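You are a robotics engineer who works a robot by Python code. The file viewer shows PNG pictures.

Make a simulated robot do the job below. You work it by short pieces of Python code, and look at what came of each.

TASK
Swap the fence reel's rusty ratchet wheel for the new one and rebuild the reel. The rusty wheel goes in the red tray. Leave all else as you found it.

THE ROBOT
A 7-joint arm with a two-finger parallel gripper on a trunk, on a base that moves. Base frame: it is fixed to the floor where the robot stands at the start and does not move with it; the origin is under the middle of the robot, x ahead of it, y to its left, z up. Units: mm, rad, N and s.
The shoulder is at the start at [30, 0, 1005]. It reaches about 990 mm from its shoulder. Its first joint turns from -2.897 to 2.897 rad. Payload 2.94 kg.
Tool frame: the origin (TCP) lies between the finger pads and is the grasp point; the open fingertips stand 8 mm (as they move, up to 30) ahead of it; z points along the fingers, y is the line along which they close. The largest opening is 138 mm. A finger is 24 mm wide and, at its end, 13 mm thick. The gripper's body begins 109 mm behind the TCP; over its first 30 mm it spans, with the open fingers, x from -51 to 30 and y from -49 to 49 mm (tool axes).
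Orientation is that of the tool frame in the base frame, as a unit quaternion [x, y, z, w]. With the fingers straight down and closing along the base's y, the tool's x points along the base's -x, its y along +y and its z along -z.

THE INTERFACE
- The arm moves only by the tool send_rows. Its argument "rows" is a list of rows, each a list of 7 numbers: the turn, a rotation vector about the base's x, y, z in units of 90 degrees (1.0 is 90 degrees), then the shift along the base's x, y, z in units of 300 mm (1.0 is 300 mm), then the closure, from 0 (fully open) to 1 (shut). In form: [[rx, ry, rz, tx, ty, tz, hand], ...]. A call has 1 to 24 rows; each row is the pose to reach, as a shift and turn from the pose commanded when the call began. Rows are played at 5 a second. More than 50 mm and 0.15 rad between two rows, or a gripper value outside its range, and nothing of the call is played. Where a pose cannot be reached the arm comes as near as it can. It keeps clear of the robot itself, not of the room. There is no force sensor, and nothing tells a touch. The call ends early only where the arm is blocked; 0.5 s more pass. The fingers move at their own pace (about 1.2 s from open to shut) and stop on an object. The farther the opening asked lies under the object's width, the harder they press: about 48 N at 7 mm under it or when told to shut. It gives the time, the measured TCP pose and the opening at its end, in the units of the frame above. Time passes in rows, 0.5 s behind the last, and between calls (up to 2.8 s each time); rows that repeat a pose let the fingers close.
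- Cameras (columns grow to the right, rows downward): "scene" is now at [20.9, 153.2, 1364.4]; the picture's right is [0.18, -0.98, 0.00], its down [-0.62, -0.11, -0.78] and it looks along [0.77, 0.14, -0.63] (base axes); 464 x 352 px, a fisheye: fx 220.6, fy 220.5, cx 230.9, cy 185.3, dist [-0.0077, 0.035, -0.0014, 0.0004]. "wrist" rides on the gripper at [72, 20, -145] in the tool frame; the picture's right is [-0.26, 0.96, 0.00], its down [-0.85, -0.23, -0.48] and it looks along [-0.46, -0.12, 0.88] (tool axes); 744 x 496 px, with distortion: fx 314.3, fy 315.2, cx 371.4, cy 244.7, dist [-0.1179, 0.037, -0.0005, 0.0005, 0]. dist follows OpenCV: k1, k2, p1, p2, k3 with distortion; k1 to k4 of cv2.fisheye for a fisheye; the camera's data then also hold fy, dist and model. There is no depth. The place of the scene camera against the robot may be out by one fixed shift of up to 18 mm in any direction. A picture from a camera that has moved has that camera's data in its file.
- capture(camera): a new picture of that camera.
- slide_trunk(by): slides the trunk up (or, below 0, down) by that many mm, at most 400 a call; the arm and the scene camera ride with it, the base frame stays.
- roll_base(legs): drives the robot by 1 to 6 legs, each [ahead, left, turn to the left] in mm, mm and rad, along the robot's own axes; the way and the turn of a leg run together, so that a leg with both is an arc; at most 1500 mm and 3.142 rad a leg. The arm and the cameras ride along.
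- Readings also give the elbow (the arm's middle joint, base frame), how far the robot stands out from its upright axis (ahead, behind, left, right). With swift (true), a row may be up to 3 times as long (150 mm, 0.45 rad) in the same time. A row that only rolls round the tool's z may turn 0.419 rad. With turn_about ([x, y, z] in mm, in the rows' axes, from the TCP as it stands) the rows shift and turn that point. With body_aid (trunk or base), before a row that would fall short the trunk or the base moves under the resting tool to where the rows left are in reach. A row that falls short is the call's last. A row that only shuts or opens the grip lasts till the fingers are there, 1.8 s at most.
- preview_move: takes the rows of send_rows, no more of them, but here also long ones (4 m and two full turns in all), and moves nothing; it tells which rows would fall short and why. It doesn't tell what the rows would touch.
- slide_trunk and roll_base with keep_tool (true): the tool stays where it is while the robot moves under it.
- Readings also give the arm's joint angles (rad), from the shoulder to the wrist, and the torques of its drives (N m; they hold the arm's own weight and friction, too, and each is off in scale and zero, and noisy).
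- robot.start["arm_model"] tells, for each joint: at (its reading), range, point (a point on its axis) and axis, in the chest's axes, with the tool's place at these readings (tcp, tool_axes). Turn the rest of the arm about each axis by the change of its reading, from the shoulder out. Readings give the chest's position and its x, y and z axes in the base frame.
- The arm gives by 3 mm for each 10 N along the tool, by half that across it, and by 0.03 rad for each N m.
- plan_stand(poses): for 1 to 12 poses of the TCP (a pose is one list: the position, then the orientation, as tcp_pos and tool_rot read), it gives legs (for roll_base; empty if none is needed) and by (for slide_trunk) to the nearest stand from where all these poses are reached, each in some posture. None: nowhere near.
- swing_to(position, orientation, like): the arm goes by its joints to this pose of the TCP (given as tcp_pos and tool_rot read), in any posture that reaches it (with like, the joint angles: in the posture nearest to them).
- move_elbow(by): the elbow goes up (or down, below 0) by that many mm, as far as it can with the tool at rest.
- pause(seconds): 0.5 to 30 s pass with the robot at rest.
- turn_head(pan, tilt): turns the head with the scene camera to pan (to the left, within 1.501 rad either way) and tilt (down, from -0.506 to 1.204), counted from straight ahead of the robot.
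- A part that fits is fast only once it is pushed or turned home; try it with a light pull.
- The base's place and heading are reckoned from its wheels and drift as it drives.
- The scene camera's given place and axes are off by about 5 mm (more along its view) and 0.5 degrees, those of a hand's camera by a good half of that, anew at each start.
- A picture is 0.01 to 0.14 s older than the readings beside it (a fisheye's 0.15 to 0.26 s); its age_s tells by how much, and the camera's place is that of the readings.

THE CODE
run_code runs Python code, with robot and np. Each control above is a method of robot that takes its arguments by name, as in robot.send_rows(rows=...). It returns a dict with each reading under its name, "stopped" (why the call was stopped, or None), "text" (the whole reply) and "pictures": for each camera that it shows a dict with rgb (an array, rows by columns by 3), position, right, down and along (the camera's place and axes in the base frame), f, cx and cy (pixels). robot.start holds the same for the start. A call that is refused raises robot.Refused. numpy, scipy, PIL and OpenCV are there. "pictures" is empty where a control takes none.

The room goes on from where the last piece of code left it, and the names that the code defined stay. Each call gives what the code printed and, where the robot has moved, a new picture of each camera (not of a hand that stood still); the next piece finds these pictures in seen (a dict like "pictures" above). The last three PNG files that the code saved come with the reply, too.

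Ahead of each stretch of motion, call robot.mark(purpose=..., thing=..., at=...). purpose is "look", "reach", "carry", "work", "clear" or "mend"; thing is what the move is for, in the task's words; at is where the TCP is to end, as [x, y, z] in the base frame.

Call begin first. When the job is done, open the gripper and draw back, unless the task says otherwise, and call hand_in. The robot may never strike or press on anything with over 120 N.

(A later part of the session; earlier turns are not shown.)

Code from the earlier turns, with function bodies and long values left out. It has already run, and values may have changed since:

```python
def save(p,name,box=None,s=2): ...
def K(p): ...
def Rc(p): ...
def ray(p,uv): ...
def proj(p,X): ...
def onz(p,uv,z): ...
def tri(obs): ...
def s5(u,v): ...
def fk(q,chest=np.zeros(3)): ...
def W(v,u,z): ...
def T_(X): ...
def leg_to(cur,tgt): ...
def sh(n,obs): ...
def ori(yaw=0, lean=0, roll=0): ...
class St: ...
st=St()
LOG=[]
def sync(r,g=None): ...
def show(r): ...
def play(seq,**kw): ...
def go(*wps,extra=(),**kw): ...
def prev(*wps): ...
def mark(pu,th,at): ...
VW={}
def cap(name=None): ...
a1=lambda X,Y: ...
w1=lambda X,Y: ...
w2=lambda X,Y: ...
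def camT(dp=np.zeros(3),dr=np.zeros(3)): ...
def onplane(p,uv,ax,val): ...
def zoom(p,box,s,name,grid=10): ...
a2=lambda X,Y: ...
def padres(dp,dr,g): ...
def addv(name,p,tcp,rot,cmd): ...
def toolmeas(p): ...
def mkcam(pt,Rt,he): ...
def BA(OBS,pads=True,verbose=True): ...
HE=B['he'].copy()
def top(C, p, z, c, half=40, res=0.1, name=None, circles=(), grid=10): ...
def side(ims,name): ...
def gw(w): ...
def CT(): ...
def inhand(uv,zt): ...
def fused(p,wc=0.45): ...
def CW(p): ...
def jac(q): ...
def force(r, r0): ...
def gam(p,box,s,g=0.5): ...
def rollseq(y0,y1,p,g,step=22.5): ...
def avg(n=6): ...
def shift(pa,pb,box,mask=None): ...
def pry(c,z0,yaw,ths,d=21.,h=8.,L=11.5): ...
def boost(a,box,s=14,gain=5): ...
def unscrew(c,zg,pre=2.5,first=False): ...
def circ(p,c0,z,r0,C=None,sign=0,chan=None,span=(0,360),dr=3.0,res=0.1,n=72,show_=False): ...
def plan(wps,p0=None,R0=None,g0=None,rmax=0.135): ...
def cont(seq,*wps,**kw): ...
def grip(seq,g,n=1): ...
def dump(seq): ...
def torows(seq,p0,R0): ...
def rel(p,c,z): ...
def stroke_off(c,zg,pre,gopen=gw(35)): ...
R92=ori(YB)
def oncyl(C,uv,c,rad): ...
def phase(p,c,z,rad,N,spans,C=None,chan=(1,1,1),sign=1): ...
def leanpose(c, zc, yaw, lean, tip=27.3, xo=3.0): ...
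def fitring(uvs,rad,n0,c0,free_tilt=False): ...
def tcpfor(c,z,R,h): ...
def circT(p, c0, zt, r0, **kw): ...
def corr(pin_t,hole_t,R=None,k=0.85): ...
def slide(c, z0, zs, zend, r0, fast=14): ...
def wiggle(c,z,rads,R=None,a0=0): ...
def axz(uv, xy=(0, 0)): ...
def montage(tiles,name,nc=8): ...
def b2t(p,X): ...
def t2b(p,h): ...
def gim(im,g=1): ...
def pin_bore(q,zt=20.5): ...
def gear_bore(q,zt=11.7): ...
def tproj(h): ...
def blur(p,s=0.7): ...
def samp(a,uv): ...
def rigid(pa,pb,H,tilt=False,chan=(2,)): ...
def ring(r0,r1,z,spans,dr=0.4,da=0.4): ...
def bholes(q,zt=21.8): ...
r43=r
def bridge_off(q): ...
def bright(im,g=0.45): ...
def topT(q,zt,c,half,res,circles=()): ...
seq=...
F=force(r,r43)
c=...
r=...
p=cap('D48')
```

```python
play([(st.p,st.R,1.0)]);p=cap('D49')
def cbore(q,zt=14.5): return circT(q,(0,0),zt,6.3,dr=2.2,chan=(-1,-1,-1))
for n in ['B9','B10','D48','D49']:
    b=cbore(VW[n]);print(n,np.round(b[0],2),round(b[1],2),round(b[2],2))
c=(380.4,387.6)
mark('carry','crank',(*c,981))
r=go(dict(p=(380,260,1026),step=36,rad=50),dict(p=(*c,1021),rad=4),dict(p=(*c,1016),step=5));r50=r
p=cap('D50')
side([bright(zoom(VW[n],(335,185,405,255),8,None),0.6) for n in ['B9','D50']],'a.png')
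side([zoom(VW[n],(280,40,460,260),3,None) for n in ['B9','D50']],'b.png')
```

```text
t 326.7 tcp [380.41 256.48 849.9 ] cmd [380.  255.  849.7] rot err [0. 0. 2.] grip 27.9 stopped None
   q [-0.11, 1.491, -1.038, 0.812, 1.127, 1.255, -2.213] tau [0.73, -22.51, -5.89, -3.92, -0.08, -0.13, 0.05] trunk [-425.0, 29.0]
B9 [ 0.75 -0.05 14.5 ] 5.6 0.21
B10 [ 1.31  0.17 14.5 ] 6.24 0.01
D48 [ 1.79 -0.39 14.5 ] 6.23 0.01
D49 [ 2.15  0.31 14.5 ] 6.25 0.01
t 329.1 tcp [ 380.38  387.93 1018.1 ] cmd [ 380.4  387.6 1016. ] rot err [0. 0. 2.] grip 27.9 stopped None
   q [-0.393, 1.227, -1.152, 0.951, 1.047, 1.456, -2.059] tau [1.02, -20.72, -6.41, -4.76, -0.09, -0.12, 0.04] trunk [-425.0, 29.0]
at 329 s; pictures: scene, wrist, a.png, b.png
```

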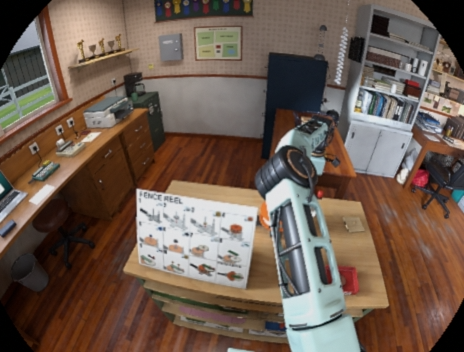

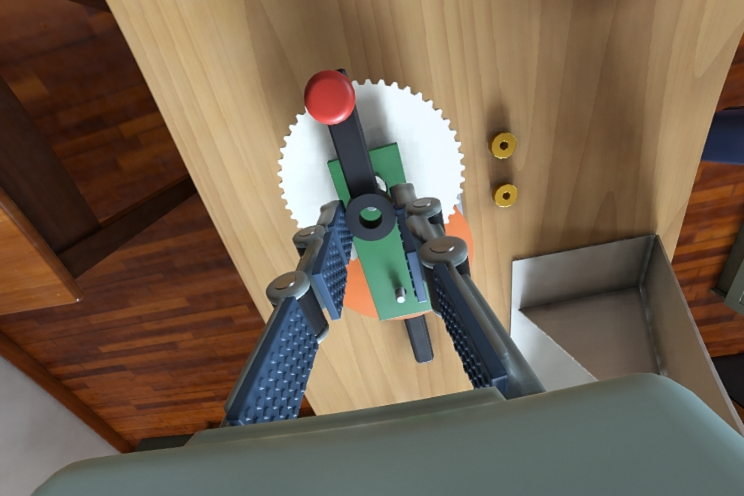

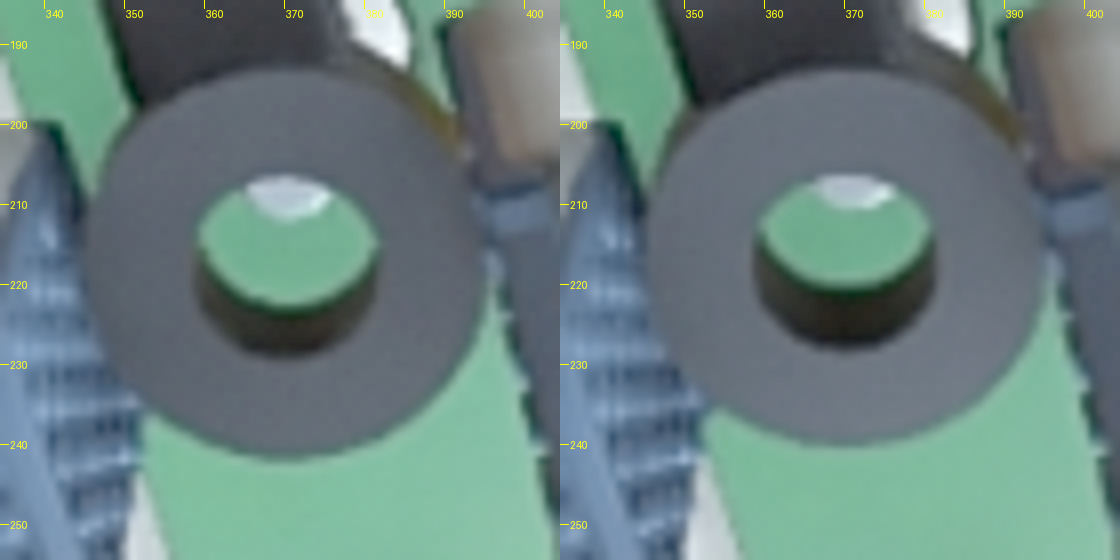

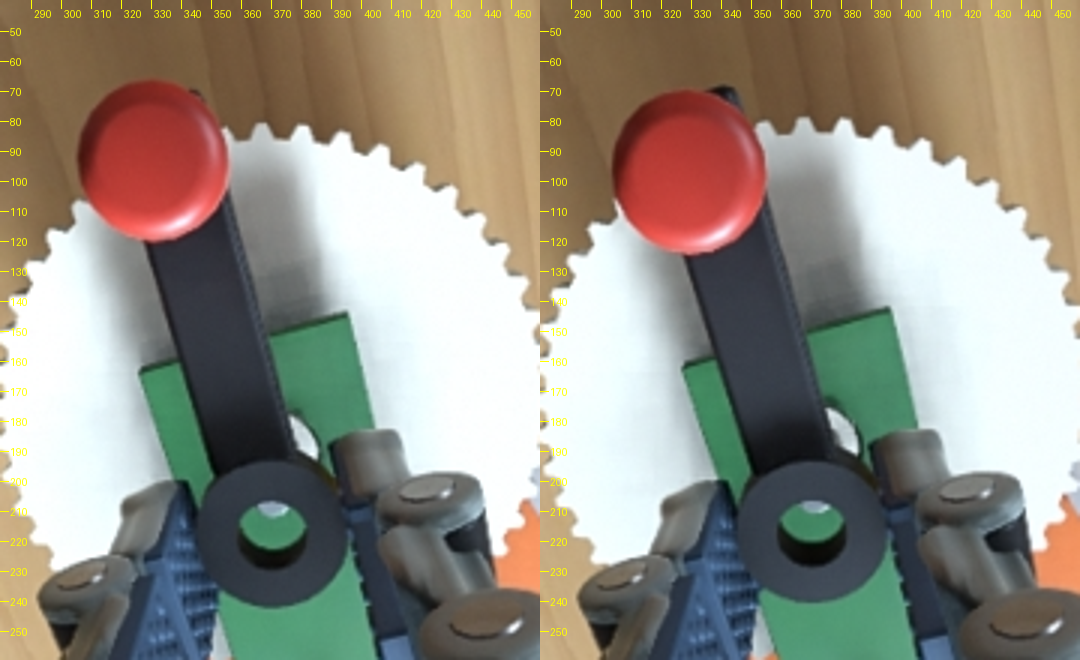

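```python
p=VW['D50']
for zt in (14.5,16,17.5):
    b=circT(VW['D49'],(1,0),zt,6.3,dr=2.2,chan=(-1,-1,-1));o=circT(p,(1,0),zt,14,dr=2,span=[(-50,50)]+[(130,230)])
    print(zt,np.round(b[0],2),round(b[1],2),np.round(o[0],2),round(o[1],2),round(o[2],2))
bb=circT(p,(1,0),28.5,6.3,dr=2,span=[(-55,45)],chan=(0,1,0));print('bottom rim',bb)
pt,Rt=fused(p);print(T_(pt))
pl=circ(p,(377,477.5),959.8,3.1,dr=1.5,chan=(1,1,1));print('L',pl)
side([bright(topT(p,z,(0,0),9,0.04,[(x_,0,r_)]),0.7) for z,x_,r_ in [(16,1.4,6.3),(28.5,1.4,6.3),(T_(pt)[2]-979.5,0,3.1)]],'a.png')
```

```text
14.5 [ 2.15  0.32 14.5 ] 6.25 [ 2.21  0.2  14.5 ] 13.72 0.03
16 [ 1.52  0.14 16.  ] 6.32 [ 1.57  0.03 16.  ] 13.86 0.02
17.5 [ 0.88 -0.02 17.5 ] 6.37 [ 0.94 -0.14 17.5 ] 13.99 0.01
bottom rim (array([ 0.91, -0.  , 28.5 ]), np.float64(6.390403780797792), np.float64(0.013715597682031344))
[ 380.71  387.58 1016.79]
L (array([377.08, 477.3 ]), np.float64(3.0241840020859634), np.float64(0.09242359807542044))
at 329 s; pictures: a.png
```

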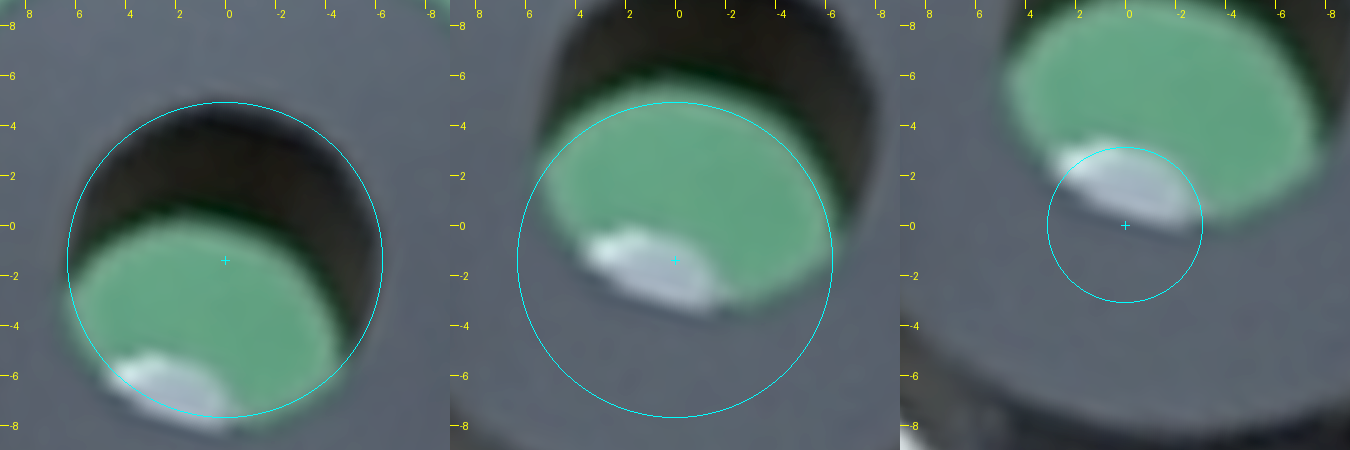

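```python
c=(380.3,388.3)
r=go(dict(p=(*c,1010),step=4),dict(p=(*c,998),step=6));print(force(r,r50));r51=r
p=cap('D51');pt,Rt=fused(p);zt=T_(pt)[2]-979.5
pin=circT(p,(0.9,0),zt,3.1,dr=1.3,chan=(1,1,1));o=circT(p,(1,0),17.5,14,dr=2,span=[(-50,50)]+[(130,230)])
print(zt,pin,o,corr(pin[0],(0.9,-0.05),k=1))
side([bright(topT(p,z,(0,0),9,0.04,[(x_,0,r_)]),0.7) for z,x_,r_ in [(17.5,0.9,6.35),(zt,0.9,3.1)]],'a.png')
```

```text
t 330.6 tcp [380.42 389.16 999.  ] cmd [380.3 388.3 998. ] rot err [0. 0. 2.] grip 27.9 stopped None
   q [-0.398, 1.244, -1.133, 0.972, 1.052, 1.419, -2.066] tau [0.34, -21.4, -6.76, -4.59, -0.14, -0.25, 0.03] trunk [-425.0, 29.0]
[-0.16 -0.28 -0.97]
18.891095499684866 (array([ 0.87, -0.28, 18.89]), np.float64(3.1463143403996745), np.float64(0.09535660915170685)) (array([ 0.93, -0.11, 17.5 ]), np.float64(13.994157690292843), np.float64(0.07451984032764791)) [0.23 0.04]
at 331 s; pictures: scene, wrist, a.png
```

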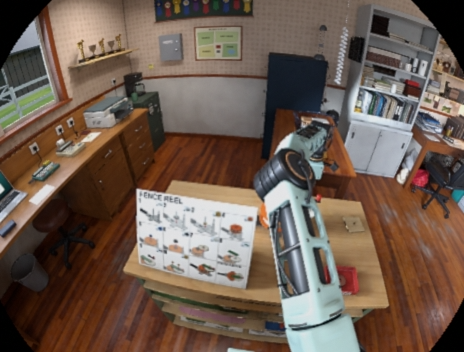

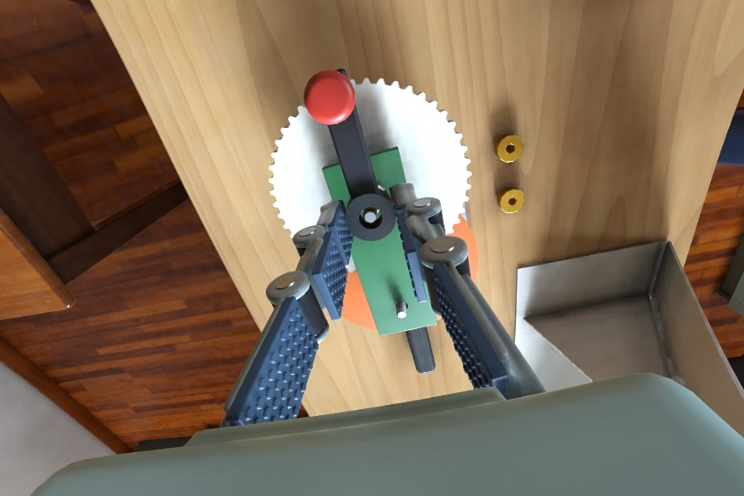

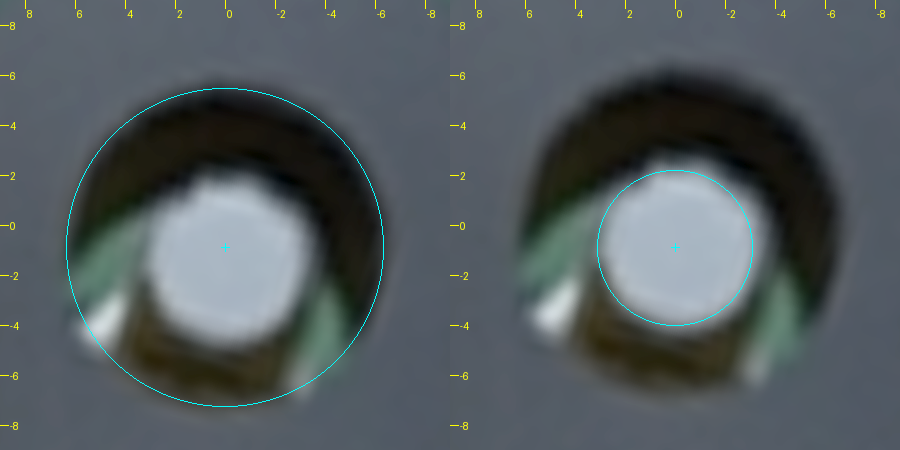

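```python
c=(380.6,388.3)
r=go(dict(p=(*c,996.5),step=1.5),dict(p=(*c,990.5),step=2.3));F=force(r,r51);print('F',F)
p=cap('D52');print(T_(toolmeas(p)[0]),shift(VW['D51'],p,(300,68,360,128)))
if F[2]<4 and T_(toolmeas(p)[0])[2]<993:
    r=go(dict(p=(*c,985),step=4),dict(p=(*c,980.8),step=2.5));print(force(r,r51));p=cap('D53');print(T_(toolmeas(p)[0]),shift(VW['D51'],p,(300,68,360,128)))
side([bright(zoom(q,(335,185,405,255),8,None),0.6) for q in [VW['B8'],p]],'a.png')
```

```text
t 331.9 tcp [379.75 389.43 990.5 ] cmd [380.6 388.3 990.5] rot err [0. 0. 2.] grip 27.9 stopped None
   q [-0.396, 1.253, -1.126, 0.976, 1.054, 1.407, -2.068] tau [0.75, -21.36, -6.7, -4.53, -0.14, -0.18, 0.02] trunk [-425.0, 29.0]
F [0.22 0.25 0.03]
[380.43 388.9  990.29] [-0.08  0.05]
t 333.2 tcp [379.48 389.27 981.5 ] cmd [380.6 388.3 980.8] rot err [0. 0. 2.] grip 27.9 stopped None
   q [-0.396, 1.264, -1.115, 0.981, 1.056, 1.391, -2.072] tau [0.04, -21.52, -6.77, -4.08, -0.18, -0.27, 0.06] trunk [-425.0, 29.0]
[ 0.22 -0.09 -0.06]
[379.86 389.23 981.4 ] [-0.01 -0.06]
at 333 s; pictures: scene, wrist, a.png
```

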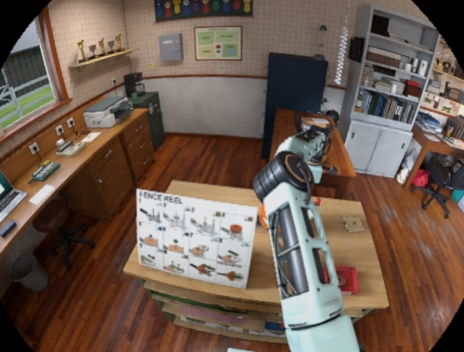

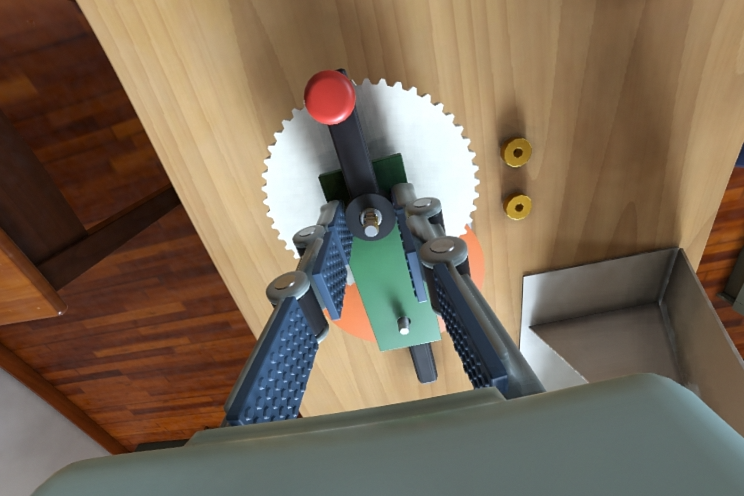

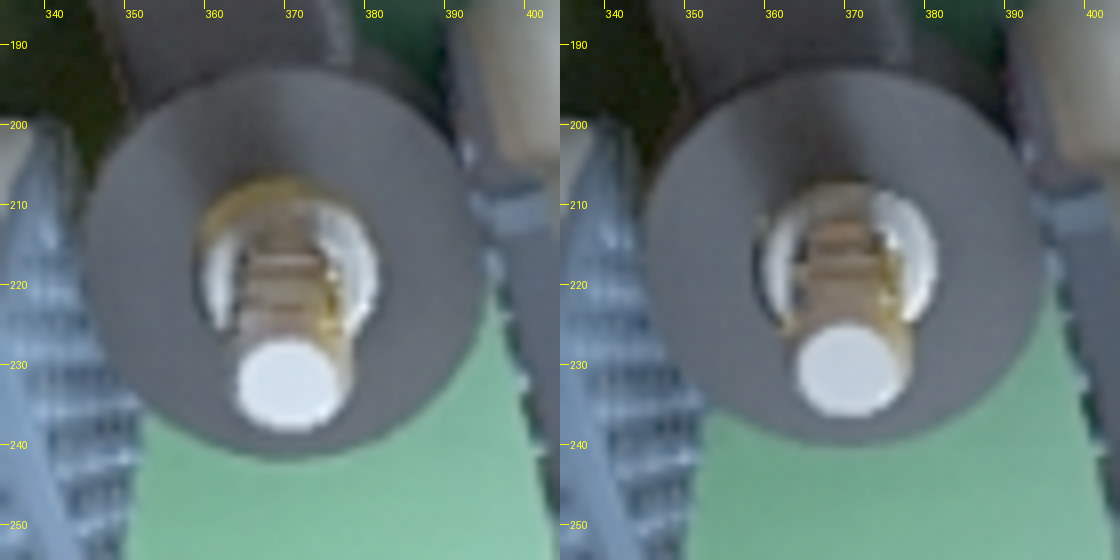

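```python
mark('clear','crank',(*c,1016))
play([(st.p,st.R,gw(38))]);p=cap('D54')
mark('reach','brass nut',(245,410,849.7))
r=go(dict(p=(*c,1021),step=30,rad=8),dict(p=(252,408,1018),rad=50,g=gw(36)),dict(p=(245,410,895),rad=15),dict(p=(245,410,849.7),step=14))
p=cap('D55')
for n in ['B1','B2','B3','B4','B5','B6','B7']+['A%d'%i for i in range(1,17)]:
    q=VW[n]
    if q.get('cmd') is not None:
        print(n,T_(q['cmd'][0]),round(np.degrees((q['cmd'][1]*ori(0).inv()).as_rotvec()[2]),1),q.get('grip'))
side([zoom(VW['D53'],(280,40,460,260),3,None),zoom(VW['D54'],(280,40,460,260),3,None)],'a.png')
print(robot.start['arm_model']['joints'][-1] if 'joints' in robot.start['arm_model'] else robot.start['arm_model'])
```

```text
t 333.8 tcp [379.48 389.27 981.5 ] cmd [380.6 388.3 980.8] rot err [0. 0. 2.] grip 39.0 stopped None
   q [-0.396, 1.264, -1.115, 0.981, 1.056, 1.391, -2.072] tau [0.37, -21.71, -6.88, -4.25, -0.12, -0.11, 0.08] trunk [-425.0, 29.0]
t 336.4 tcp [245.11 410.8  851.3 ] cmd [245.  410.  849.7] rot err [2. 1. 2.] grip 37.4 stopped None
   q [-0.675, 1.25, -1.012, 1.669, 1.255, 1.016, -2.416] tau [0.47, -17.47, -8.36, -2.88, -0.04, -0.29, 0.04] trunk [-425.0, 29.0]
B1 [245. 465. 849.] 136.3 25.0
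B2 [ 379.9  387.3 1012. ] -155.6 36.8
B3 [379.7 387.3 996.8] 137.0 24.9
Traceback (most recent call last):
  File "code133", line 7, in <module>
    q=VW[n]
      ~~^^^
KeyError: 'B4'
at 336 s; pictures: scene, wrist
```

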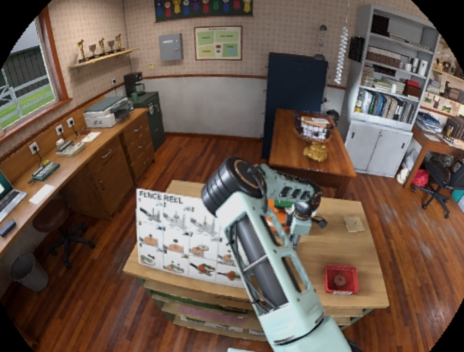

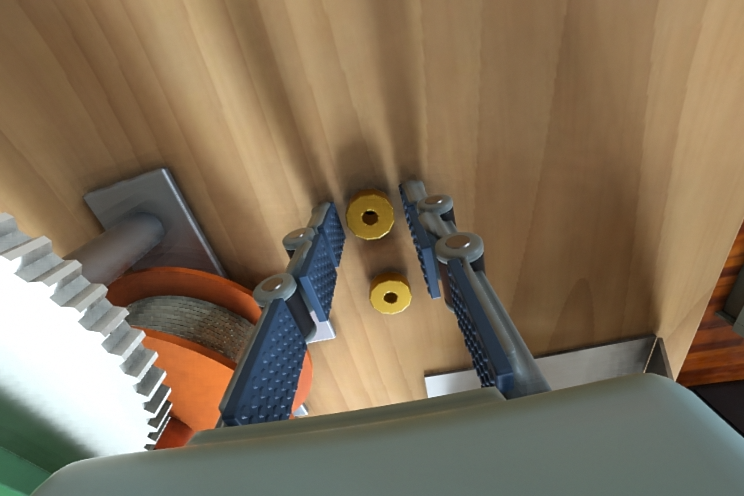

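```python
def yawof(R): return round(float(np.degrees((R*ori(0).inv()).as_rotvec()[2])),1)
for n in ['B1','B2','B3','B5','B6','B7']+['A%d'%i for i in range(1,17)]:
    q=VW.get(n)
    if q is not None and q.get('cmd') is not None:
        print(n,T_(q['cmd'][0]),yawof(q['cmd'][1]),q.get('grip'))
print()
for i,(P_,R_,g_,r_) in enumerate(LOG):
    if r_['time_s']<175:
        print(i,r_['time_s'],np.round(T_(P_),1),yawof(R_),round(g_,2),'z',r_['tcp_pos'][2],'w',r_['grip_width'],'tau',r_['joint torques'][1],r_['joint torques'][6],'q7',r_['joint angles'][6])
print(robot.start['arm_model'])
```

```text
B1 [245. 465. 849.] 136.3 25.0
B2 [ 379.9  387.3 1012. ] -155.6 36.8
B3 [379.7 387.3 996.8] 137.0 24.9
B5 [ 379.7  387.3 1005.3] 137.0 24.9
B6 [245.  410.  849.7] 92.0 38.8
B7 [ 379.7  387.3 1012. ] 92.0 42.4
A1 [ 335.9   420.73 1045.2 ] 15.0 137.9
A2 [ 370.9   477.73 1025.2 ] 90.0 44.7
A3 [374.8 477.2 982.5] 76.2 25.9
A4 [ 374.8  477.2 1012. ] 76.2 18.4
A5 [374.8 477.2 977.5] 84.0 25.7
A6 [374.8 477.2 987. ] 84.0 25.1
A7 [374.8 477.2 985. ] 144.0 24.8
A8 [374.8 477.2 993. ] 144.0 24.8
A9 [374.8 477.2 981. ] 144.0 24.8
A10 [374.8 477.2 981.5] -156.0 38.9
A11 [376.5 477.1 981.5] 144.0 27.0
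A12 [376.5 477.1 986. ] 144.0 27.0
A13 [376.63 471.31 981.55] 90.7 24.8
A14 [376.63 471.31 985.55] 90.7 24.8
A15 [376.8 476.7 983. ] -178.7 38.0
A16 [376.8 476.7 982.5] 136.3 24.8

0 9.4 [  45.  812. 1052.] 14.6 0.0 z 1052.3 w 137.9 tau -15.76 -0.01 q7 -0.25
1 15.8 [ 335.  420. 1045.] 15.0 0.0 z 1044.7 w 137.9 tau -20.23 -0.03 q7 -0.85
2 18.4 [ 370.  477. 1025.] 90.0 0.67 z 1027.2 w 44.7 tau -20.47 0.11 q7 -1.943
3 20.7 [374.8 477.2 982.5] 76.2 0.86 z 983.1 w 25.9 tau -20.09 0.02 q7 -1.717
4 23.1 [ 374.8  477.2 1012. ] 76.2 0.86 z 1012.8 w 18.4 tau -21.19 -0.03 q7 -1.707
5 25.5 [374.8 477.2 977.5] 84.0 1.0 z 980.8 w 25.7 tau -18.84 -0.03 q7 -1.852
6 26.8 [374.8 477.2 987. ] 84.0 1.0 z 980.9 w 25.1 tau -31.88 0.02 q7 -1.85
7 29.0 [374.8 477.2 985. ] 144.0 1.0 z 980.9 w 24.8 tau -28.35 0.12 q7 -2.89
8 30.4 [374.8 477.2 993. ] 144.0 1.0 z 991.9 w 24.8 tau -30.44 -0.05 q7 -2.885
9 32.2 [374.8 477.2 981. ] 144.0 1.0 z 980.9 w 24.8 tau -31.8 -0.04 q7 -2.89
10 36.4 [374.8 477.2 981.5] -156.0 0.72 z 982.4 w 38.9 tau -20.6 0.02 q7 2.323
11 40.7 [376.5 477.1 981.5] 144.0 1.0 z 981.9 w 27.0 tau -20.27 0.0 q7 -2.885
12 41.5 [376.5 477.1 986. ] 144.0 1.0 z 981.8 w 27.0 tau -26.39 0.07 q7 -2.883
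13 46.1 [376.6 471.3 981.5] 90.7 1.0 z 980.7 w 24.8 tau -22.19 0.02 q7 -2.101
14 46.8 [376.6 471.3 985.5] 90.7 1.0 z 980.7 w 24.8 tau -26.99 0.02 q7 -2.103
15 51.3 [376.8 476.7 983. ] -178.7 0.73 z 984.8 w 38.0 tau -21.17 -0.02 q7 2.724
16 55.7 [376.8 476.7 982.5] 136.3 1.0 z 984.0 w 24.8 tau -19.57 -0.02 q7 -2.758
17 59.6 [376.8 476.7 982.5] -178.7 0.73 z 983.3 w 38.1 tau -21.22 -0.02 q7 2.723
18 64.0 [376.8 476.7 987. ] 136.3 1.0 z 985.3 w 24.9 tau -26.77 0.0 q7 -2.756
19 68.1 [376.8 476.7 987. ] -178.7 0.73 z 988.8 w 37.9 tau -21.9 0.04 q7 2.726
20 72.5 [376.8 476.7 988. ] 136.3 1.0 z 987.1 w 24.9 tau -25.28 0.05 q7 -2.759
21 76.3 [376.8 476.7 988. ] -178.7 0.73 z 989.7 w 38.0 tau -20.73 0.03 q7 2.723
22 80.7 [376.8 476.7 989.5] 136.3 1.0 z 989.6 w 25.0 tau -21.83 0.07 q7 -2.752
23 83.2 [245. 465. 849.] 136.3 1.0 z 851.3 w 25.0 tau -16.32 0.03 q7 -3.007
24 84.0 [245. 465. 849.] 136.3 0.73 z 850.5 w 36.8 tau -17.74 -0.01 q7 -3.011
25 88.1 [ 379.9  387.3 1012. ] -155.6 0.73 z 1013.1 w 36.8 tau -21.73 -0.01 q7 2.211
26 93.4 [379.7 387.3 996.8] 137.0 1.0 z 997.8 w 24.9 tau -21.9 0.0 q7 -2.833
27 98.3 [379.7 387.3 996.4] -178.0 1.0 z 995.4 w 24.9 tau -21.07 0.03 q7 2.585
28 101.9 [379.7 387.3 997.1] 137.0 1.0 z 998.5 w 24.9 tau -21.94 0.03 q7 -2.836
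29 106.8 [379.7 387.3 997.5] -178.0 1.0 z 998.8 w 24.9 tau -21.42 0.05 q7 2.587
30 110.4 [379.7 387.3 998.2] 137.0 1.0 z 998.8 w 24.9 tau -19.98 0.02 q7 -2.833
31 115.3 [379.7 387.3 998.6] -178.0 1.0 z 998.9 w 24.9 tau -21.34 0.02 q7 2.585
32 118.9 [379.7 387.3 999.3] 137.0 1.0 z 1000.3 w 24.9 tau -20.65 0.02 q7 -2.836
33 123.8 [379.7 387.3 999.7] -178.0 1.0 z 1000.3 w 24.9 tau -21.16 -0.01 q7 2.592
34 127.5 [ 379.7  387.3 1002.3] 137.0 1.0 z 1003.0 w 24.9 tau -22.32 0.1 q7 -2.831
35 128.1 [ 379.7  387.3 1005.3] 137.0 1.0 z 1005.9 w 24.9 tau -21.34 0.04 q7 -2.826
36 131.3 [245.  410.  849.7] 92.0 0.72 z 850.9 w 38.8 tau -16.85 0.06 q7 -2.419
37 134.0 [ 379.7  387.3 1012. ] 92.0 0.69 z 1011.0 w 42.4 tau -20.64 0.0 q7 -2.07
38 136.2 [379.9 387.5 981. ] 92.0 1.0 z 981.4 w 28.3 tau -21.64 0.06 q7 -2.079
39 138.2 [ 379.9  387.5 1016. ] 92.0 1.0 z 1016.7 w 28.3 tau -20.96 0.1 q7 -2.061
40 141.1 [380.  255.  849.7] 92.0 0.69 z 850.6 w 43.0 tau -22.8 -0.05 q7 -2.213
41 143.8 [ 378.4  432.4 1010. ] 92.0 0.55 z 1010.1 w 62.1 tau -21.4 -0.02 q7 -2.004
42 145.9 [378.  432.3 972.5] 92.0 1.0 z 974.3 w 47.9 tau -21.19 0.08 q7 -2.019
43 148.1 [ 378.   432.3 1016. ] 92.0 1.0 z 1015.8 w 47.9 tau -21.38 0.11 q7 -2.005
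44 151.4 [310. 245. 849.] 92.0 0.57 z 849.9 w 59.5 tau -20.09 0.07 q7 -2.477
45 154.2 [ 379.8  387.4 1012. ] 92.0 0.68 z 1012.6 w 44.9 tau -21.68 -0.01 q7 -2.065
46 156.5 [379.8 387.4 964.2] 92.0 1.0 z 963.6 w 31.9 tau -21.21 0.05 q7 -2.079
47 159.2 [ 379.8  387.4 1028. ] 92.0 1.0 z 1027.8 w 31.9 tau -22.2 0.06 q7 -2.053
48 162.9 [243. 100. 862.] 92.0 0.68 z 863.0 w 45.0 tau -19.72 0.02 q7 -2.747
49 166.8 [ 376.6  477.3 1000. ] 92.0 0.72 z 1001.1 w 39.2 tau -21.31 -0.04 q7 -1.937
50 168.9 [376.6 477.3 963.2] 92.0 1.0 z 963.8 w 26.1 tau -21.24 0.05 q7 -1.948
51 170.9 [ 376.6  477.3 1008. ] 92.0 1.0 z 1008.1 w 26.1 tau -21.4 0.07 q7 -1.934
52 174.0 [240.  350.  860.6] 92.0 0.71 z 862.7 w 39.5 tau -17.72 0.04 q7 -2.532
{'at': [0.31974, 0.14556, -0.10612, 1.71915, 0.01606, 1.27723, -0.429], 'range': [[-2.86234, 2.86234], [-1.46608, 2.05949], [-2.56563, 2.56563], [0.03491, 2.56563], [-2.86234, 2.86234], [-2.00713, 2.00713], [-3.00197, 3.00197]], 'point': [[30.0, 0.0, -140.0], [30.0, 0.0, 0.0], [44.9, -4.9, 106.9], [110.4, -30.4, 351.3], [217.1, -78.7, 351.6], [424.3, -173.5, 282.9], [424.3, -173.6, 212.9]], 'axis': [[0.0, 0.0, -1.0], [0.3144, 0.9493, 0.0], [0.1378, -0.0456, 0.9894], [0.412, 0.9111, -0.0154], [0.8705, -0.3985, -0.2889], [0.4163, 0.9092, 0.0], [0.0004, -0.0003, -1.0]], 'slides': [False, False, False, False, False, False, False], 'tcp': [424.4, -173.6, 10.9], 'tool_axes': [[-1.0, 0.0002, -0.0004], [0.0002, 1.0, -0.0003], [0.0004, -0.0003, -1.0]]}
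at 336 s; pictures: none, as the robot has not moved
```

```python
side([zoom(VW[n],(335,180,405,250),6,None) for n in ['B6','D55','B5']],'a.png')
side([zoom(VW[n],(335,180,405,250),6,None) for n in ['B2','B3','A13']],'b.png')
side([zoom(VW['D53'],(280,40,460,260),3,None),zoom(VW['D54'],(280,40,460,260),3,None)],'c.png')
print(shift(VW['B6'],VW['D55'],(345,186,396,242)))
```

```text
[-0.82 -1.53]
at 336 s; pictures: a.png, b.png, c.png
```

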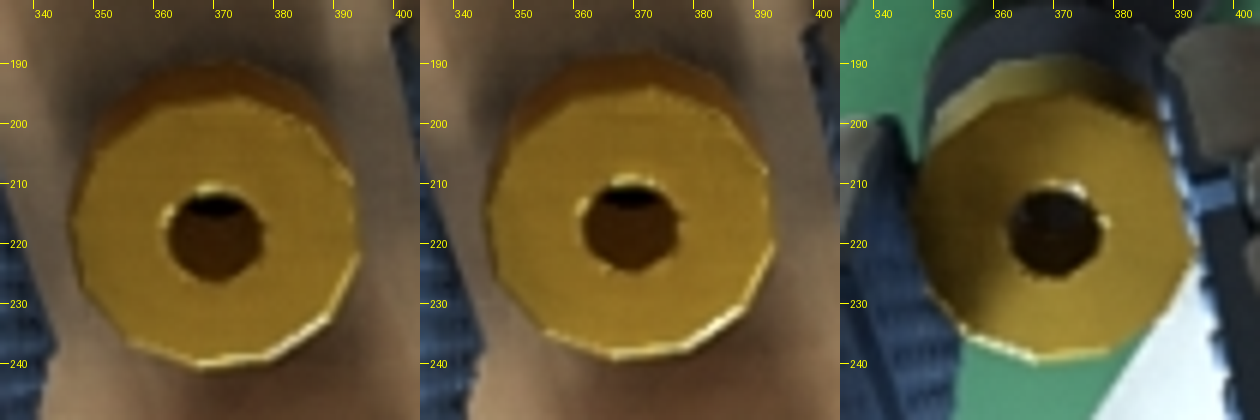

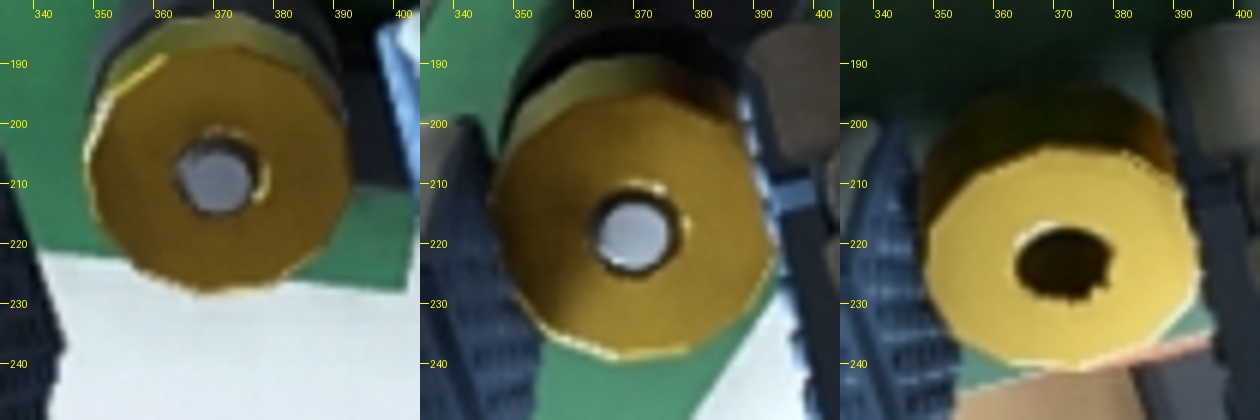

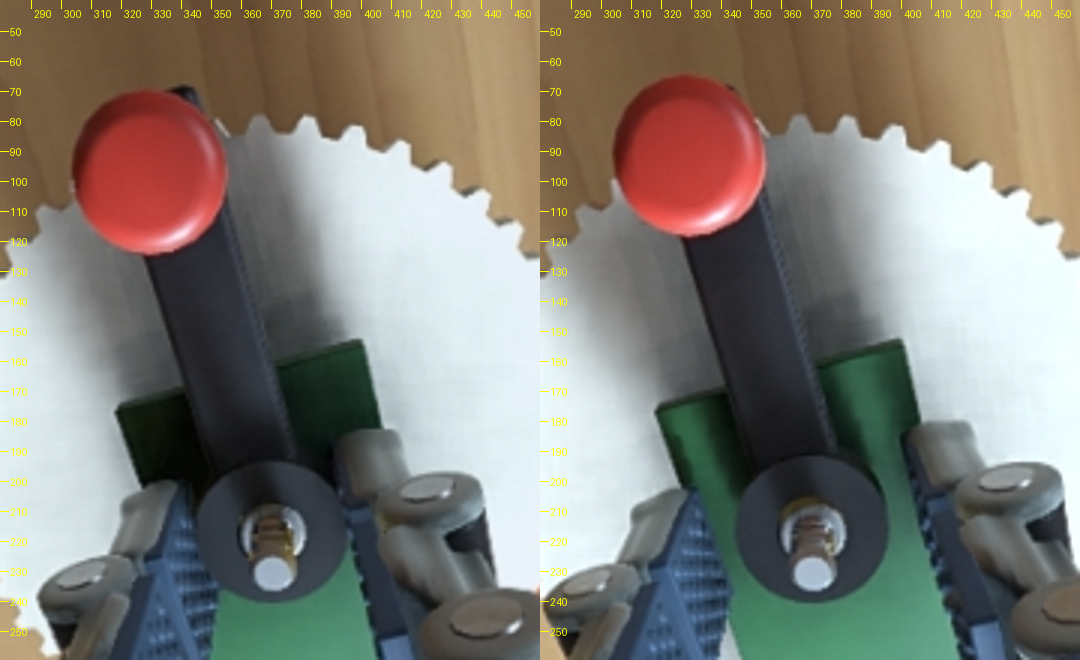

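```python
def nbore(q,zt=17.5): return circT(q,(0,0),zt,4.4,dr=2.0,chan=(-1,-1,0))
def nut3(q,ref='B5',z0=17.5):
    # nut's top face against a reference picture, from its outline
    o=circT(q,(0,0),z0,13,dr=2,span=[(-50,50),(130,230)]);return o
for n in ['B3','B5','B6','D55']:
    b=nbore(VW[n]);o=nut3(VW[n]);print(n,np.round(b[0],2),round(b[1],2),np.round(o[0],2),round(o[1],2))
zt=T_(fused(VW['D55'])[0])[2]-832.3;b=nbore(VW['D55'],zt);print(zt,b)
d=corr(b[0],(0,0),k=1);print(d)
assert np.linalg.norm(d)<2
q=W(245+d[0],410+d[1],849.5)
play([(q,R92,gw(31)),(q,R92,1.0)]);p=cap('D56');print(nbore(p,17.5),nut3(p))
cR=(380.5,387.5)
mark('carry','brass nut',(*cR,1001))
r=go(dict(p=(247,409,900),step=26,rad=20),dict(p=(275,404,1024),rad=50,R=ori(112)),dict(p=(*cR,1019),rad=4,R=ori(137)),dict(p=(*cR,1012),step=5));r57=r
p=cap('D57');print(nbore(p,17.5),nut3(p))
side([zoom(VW[n],(335,180,405,250),6,None) for n in ['D56','D57','B5']],'a.png')
```

```text
B3 [ 0.43 -0.26 17.5 ] 4.51 [ 0.64 -0.43 17.5 ] 13.1
B5 [ 0.53 -0.14 17.5 ] 4.21 [ 0.57 -0.48 17.5 ] 13.16
B6 [ 0.11 -0.12 17.5 ] 4.31 [-0.    0.16 17.5 ] 13.23
D55 [ 1.14 -0.32 17.5 ] 4.27 [ 0.99 -0.   17.5 ] 13.19
17.886364387418098 (array([ 0.97, -0.36, 17.89]), np.float64(4.280146374147493), np.float64(0.09540114034127223))
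[ 0.4  -0.96]
t 337.3 tcp [245.5  410.37 850.5 ] cmd [245.4  409.04 849.5 ] rot err [ 3. -0.  2.] grip 24.9 stopped None
   q [-0.674, 1.25, -1.012, 1.669, 1.255, 1.014, -2.417] tau [0.69, -17.44, -8.34, -3.45, -0.12, -0.19, 0.04] trunk [-425.0, 29.0]
(array([ 0.06, -0.14, 17.5 ]), np.float64(4.30602575855405), np.float64(0.09899342472425188)) (array([-0.03, -0.02, 17.5 ]), np.float64(13.19244646580739), np.float64(0.10582748238217299))
t 339.8 tcp [ 380.57  387.05 1011.6 ] cmd [ 380.5  387.5 1012. ] rot err [ 4. -5. -1.] grip 24.9 stopped None
   q [-0.372, 1.189, -1.051, 0.963, 0.96, 1.403, -2.824] tau [-0.03, -22.03, -6.12, -5.12, -0.15, -0.21, 0.02] trunk [-425.0, 29.0]
(array([ 0.04, -0.21, 17.5 ]), np.float64(4.275326413137302), np.float64(0.10309004973142111)) (array([ 0.14, -0.41, 17.5 ]), np.float64(13.146808699126838), np.float64(0.29743276189457113))
at 340 s; pictures: scene, wrist, a.png
```

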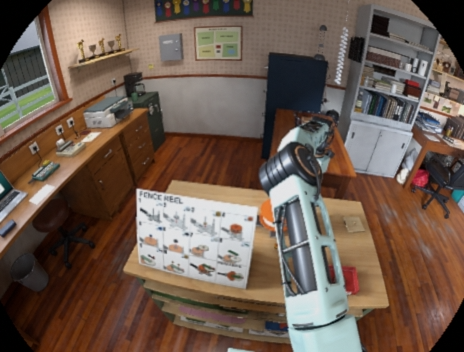

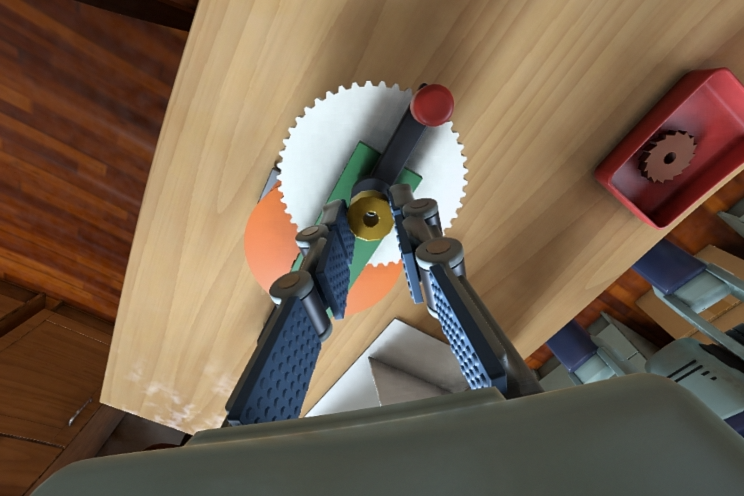

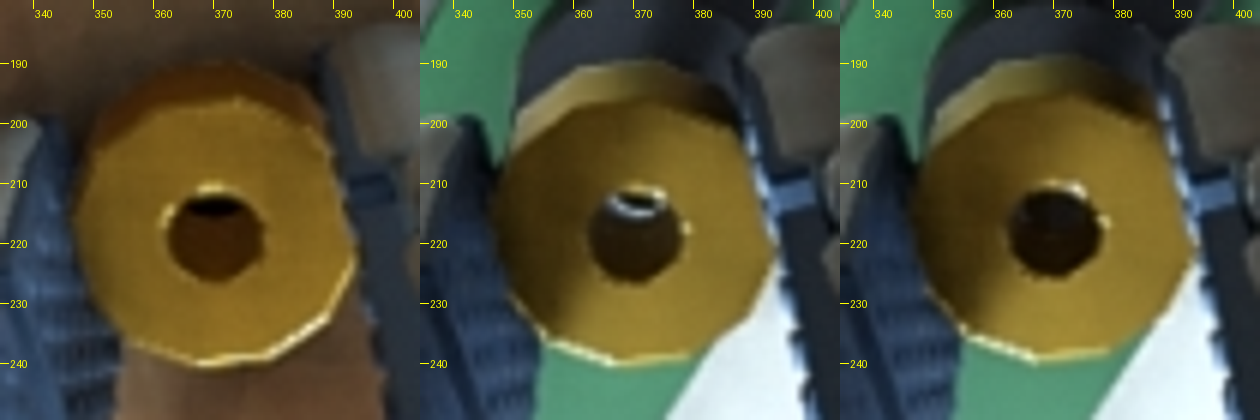

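```python
p=VW['D57'];pt,Rt=fused(p);zt=T_(pt)[2]-979.5;print(T_(pt),zt)
for n in ['D53','D54','D57','B3','B5']:
    q=VW[n];g=circ(q,(380.4,387.3),933,67,span=[(0,25),(150,250),(290,360)] if n in('D53','D54') else [(0,60),(130,160),(205,255),(290,360)],dr=5,chan=(0,0,1))
    s=''
    if n in('D53','D54','B3'): s=circ(q,(380.4,387.5),979.5,3.1,dr=1.2,chan=(-0.5,0,1.5))
    print(n,T_(fused(q)[0]),'gear',np.round(g[0],2),round(g[1],2),s)
side([bright(topT(p,z,(0,0),8,0.04,[(0,-0.15,r_)]),0.7) for z,r_ in [(17.5,4.3),(28.3,4.3),(zt,3.1)]],'a.png')
side([bright(top(CW(VW[n]),VW[n],963.5,(380.4,387.5),20,0.07,None,[(380.4,387.5,14)],5),0.7) for n in ['D54','D57']],'b.png')
```

```text
[ 380.7   387.39 1011.65] 32.14789175707347
D53 [380.19 388.81 981.13] gear [380.26 387.5 ] 65.89 (array([380.1 , 388.13]), np.float64(3.148187688920467), np.float64(0.09421846016727464))
D54 [380.19 388.83 981.13] gear [380.19 387.45] 65.88 (array([380.08, 388.15]), np.float64(3.1827298301428653), np.float64(0.08252053177248908))
D57 [ 380.7   387.39 1011.65] gear [379.7  388.31] 66.64 
B3 [379.64 387.85 997.31] gear [379.91 388.44] 65.94 (array([379.95, 388.01]), np.float64(3.173072582074263), np.float64(0.08713978787181764))
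B5 [ 379.63  387.74 1005.39] gear [380.53 388.41] 68.0
at 340 s; pictures: a.png, b.png
```

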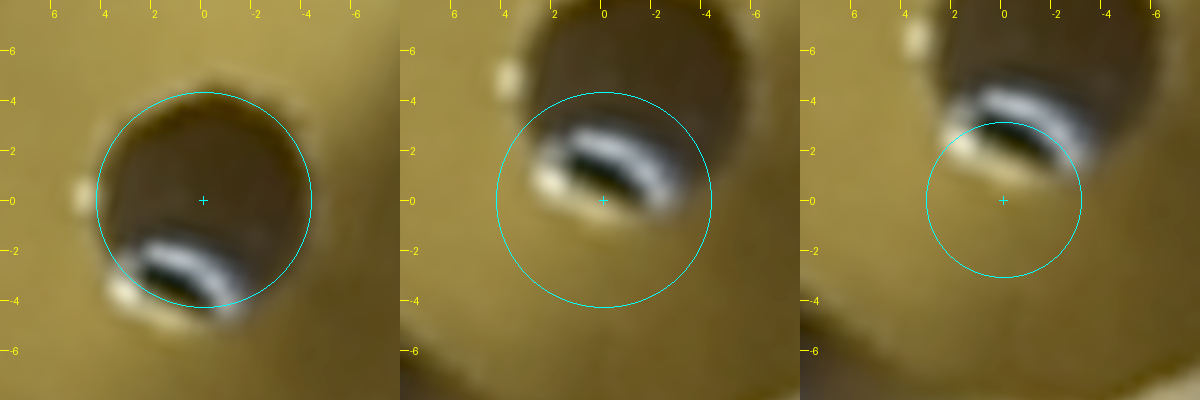

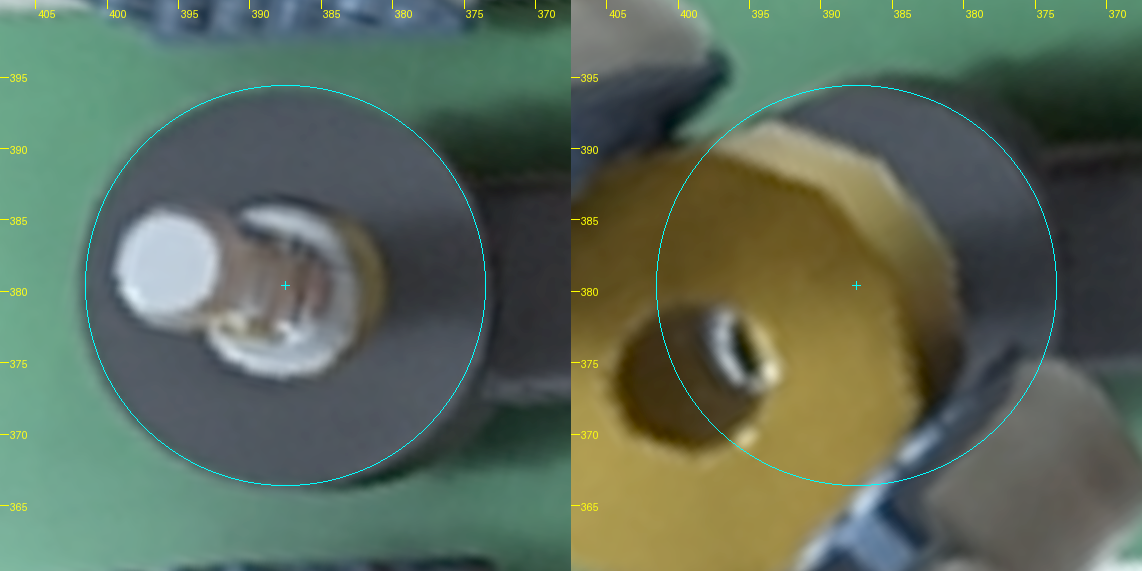

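```python
cR=(380.4,387.6)
r=go(dict(p=(*cR,1004),step=2.5));F=force(r,r57);p=cap('D58');print('F',F,T_(toolmeas(p)[0]));r58=r
if F[2]<3.5:
    r=go(dict(p=(*cR,1000),step=2));F=force(r,r57);p=cap('D59');print('F',F,T_(toolmeas(p)[0]),nbore(p))
side([bright(zoom(q,(335,180,405,250),6,None),0.7) for q in [VW['D58'],p,VW['B3']]],'a.png')
```

```text
t 341.3 tcp [ 379.59  388.78 1005.1 ] cmd [ 380.4  387.6 1004. ] rot err [ 3. -4. -1.] grip 24.9 stopped None
   q [-0.375, 1.196, -1.044, 0.972, 0.96, 1.389, -2.826] tau [0.84, -21.34, -6.61, -5.2, -0.11, -0.27, 0.09] trunk [-425.0, 29.0]
F [-0.38  0.85  0.77] [ 380.17  388.3  1004.81]
t 342.1 tcp [ 380.24  388.1  1001.  ] cmd [ 380.4  387.6 1000. ] rot err [ 1. -3. -1.] grip 24.9 stopped None
   q [-0.374, 1.199, -1.04, 0.974, 0.96, 1.384, -2.826] tau [0.9, -22.35, -6.94, -5.21, 0.1, -0.76, -0.03] trunk [-425.0, 29.0]
F [-2.05  1.06 -0.04] [ 379.63  388.01 1000.64] (array([ 0.12, -0.21, 17.5 ]), np.float64(4.289305196808517), np.float64(0.1098025207215163))
at 342 s; pictures: scene, wrist, a.png
```

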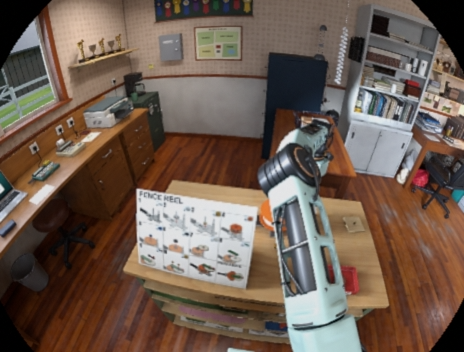

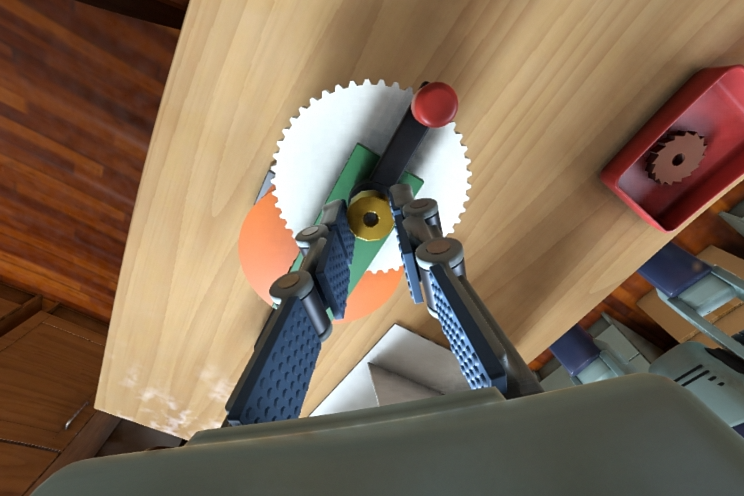

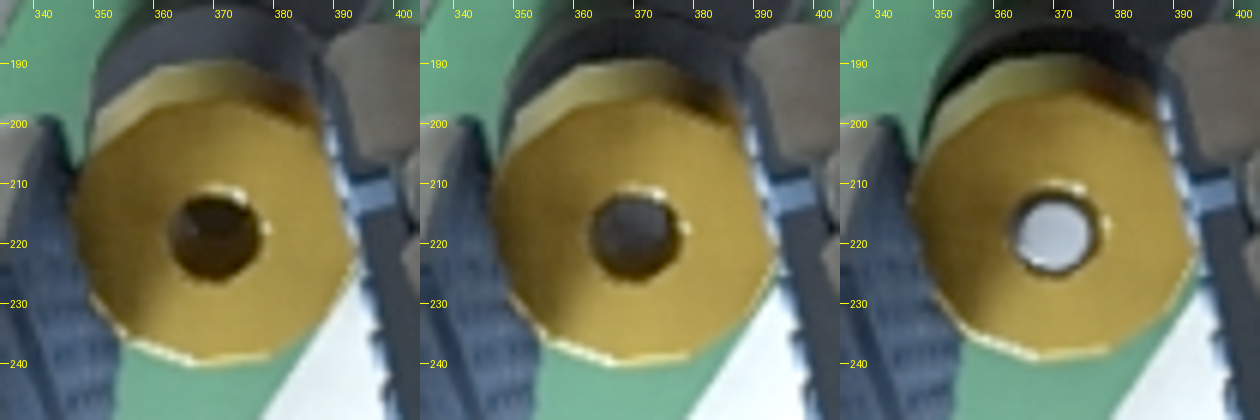

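```python
cR=(379.9,387.6)
mark('work','brass nut',(*cR,995.8))
p1=W(*cR,998.9)
r=play([(p1,st.R,1.0)]+rollseq(137,-178,p1,1.0));p=cap('D60');print(force(r,LOG[27][3]),T_(toolmeas(p)[0]),nbore(p))
def pin_in_nut(q):
    # pin top in the tool frame, assuming it lies on the nut's axis: gives its depth under the nut's top
    b=nbore(q);s=circT(q,(0.5,0),17.5,3.1,dr=1.4,chan=(-0.8,0,1.8))
    return np.round(s[0],2),round(s[1],2),round(s[2],2),np.round(b[0],2)
for n in ['B3','D59','D60']: print(n,pin_in_nut(VW[n]))
side([bright(zoom(q,(335,180,405,250),6,None),0.7) for q in [VW['D59'],p,VW['B3']]],'a.png')
```

```text
t 345.7 tcp [379.63 386.64 999.1 ] cmd [379.9 387.6 998.9] rot err [-2.  0. -2.] grip 24.9 stopped None
   q [-0.442, 1.403, -1.463, 0.974, 1.37, 1.578, 2.59] tau [-0.59, -21.55, -6.16, -2.71, 0.39, 0.35, 0.02] trunk [-425.0, 29.0]
[ 1.   -1.2  -0.26] [379.51 387.46 999.04] (array([ 0.33, -0.22, 17.5 ]), np.float64(4.350842932198996), np.float64(0.11344912267121288))
B3 (array([ 0.26, -0.27, 17.5 ]), np.float64(3.17), np.float64(0.1), array([ 0.43, -0.26, 17.5 ]))
D59 (array([ 0.75, -0.26, 17.5 ]), np.float64(2.98), np.float64(0.11), array([ 0.12, -0.21, 17.5 ]))
D60 (array([ 1.05, -0.  , 17.5 ]), np.float64(2.97), np.float64(0.08), array([ 0.33, -0.22, 17.5 ]))
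at 346 s; pictures: scene, wrist, a.png
```

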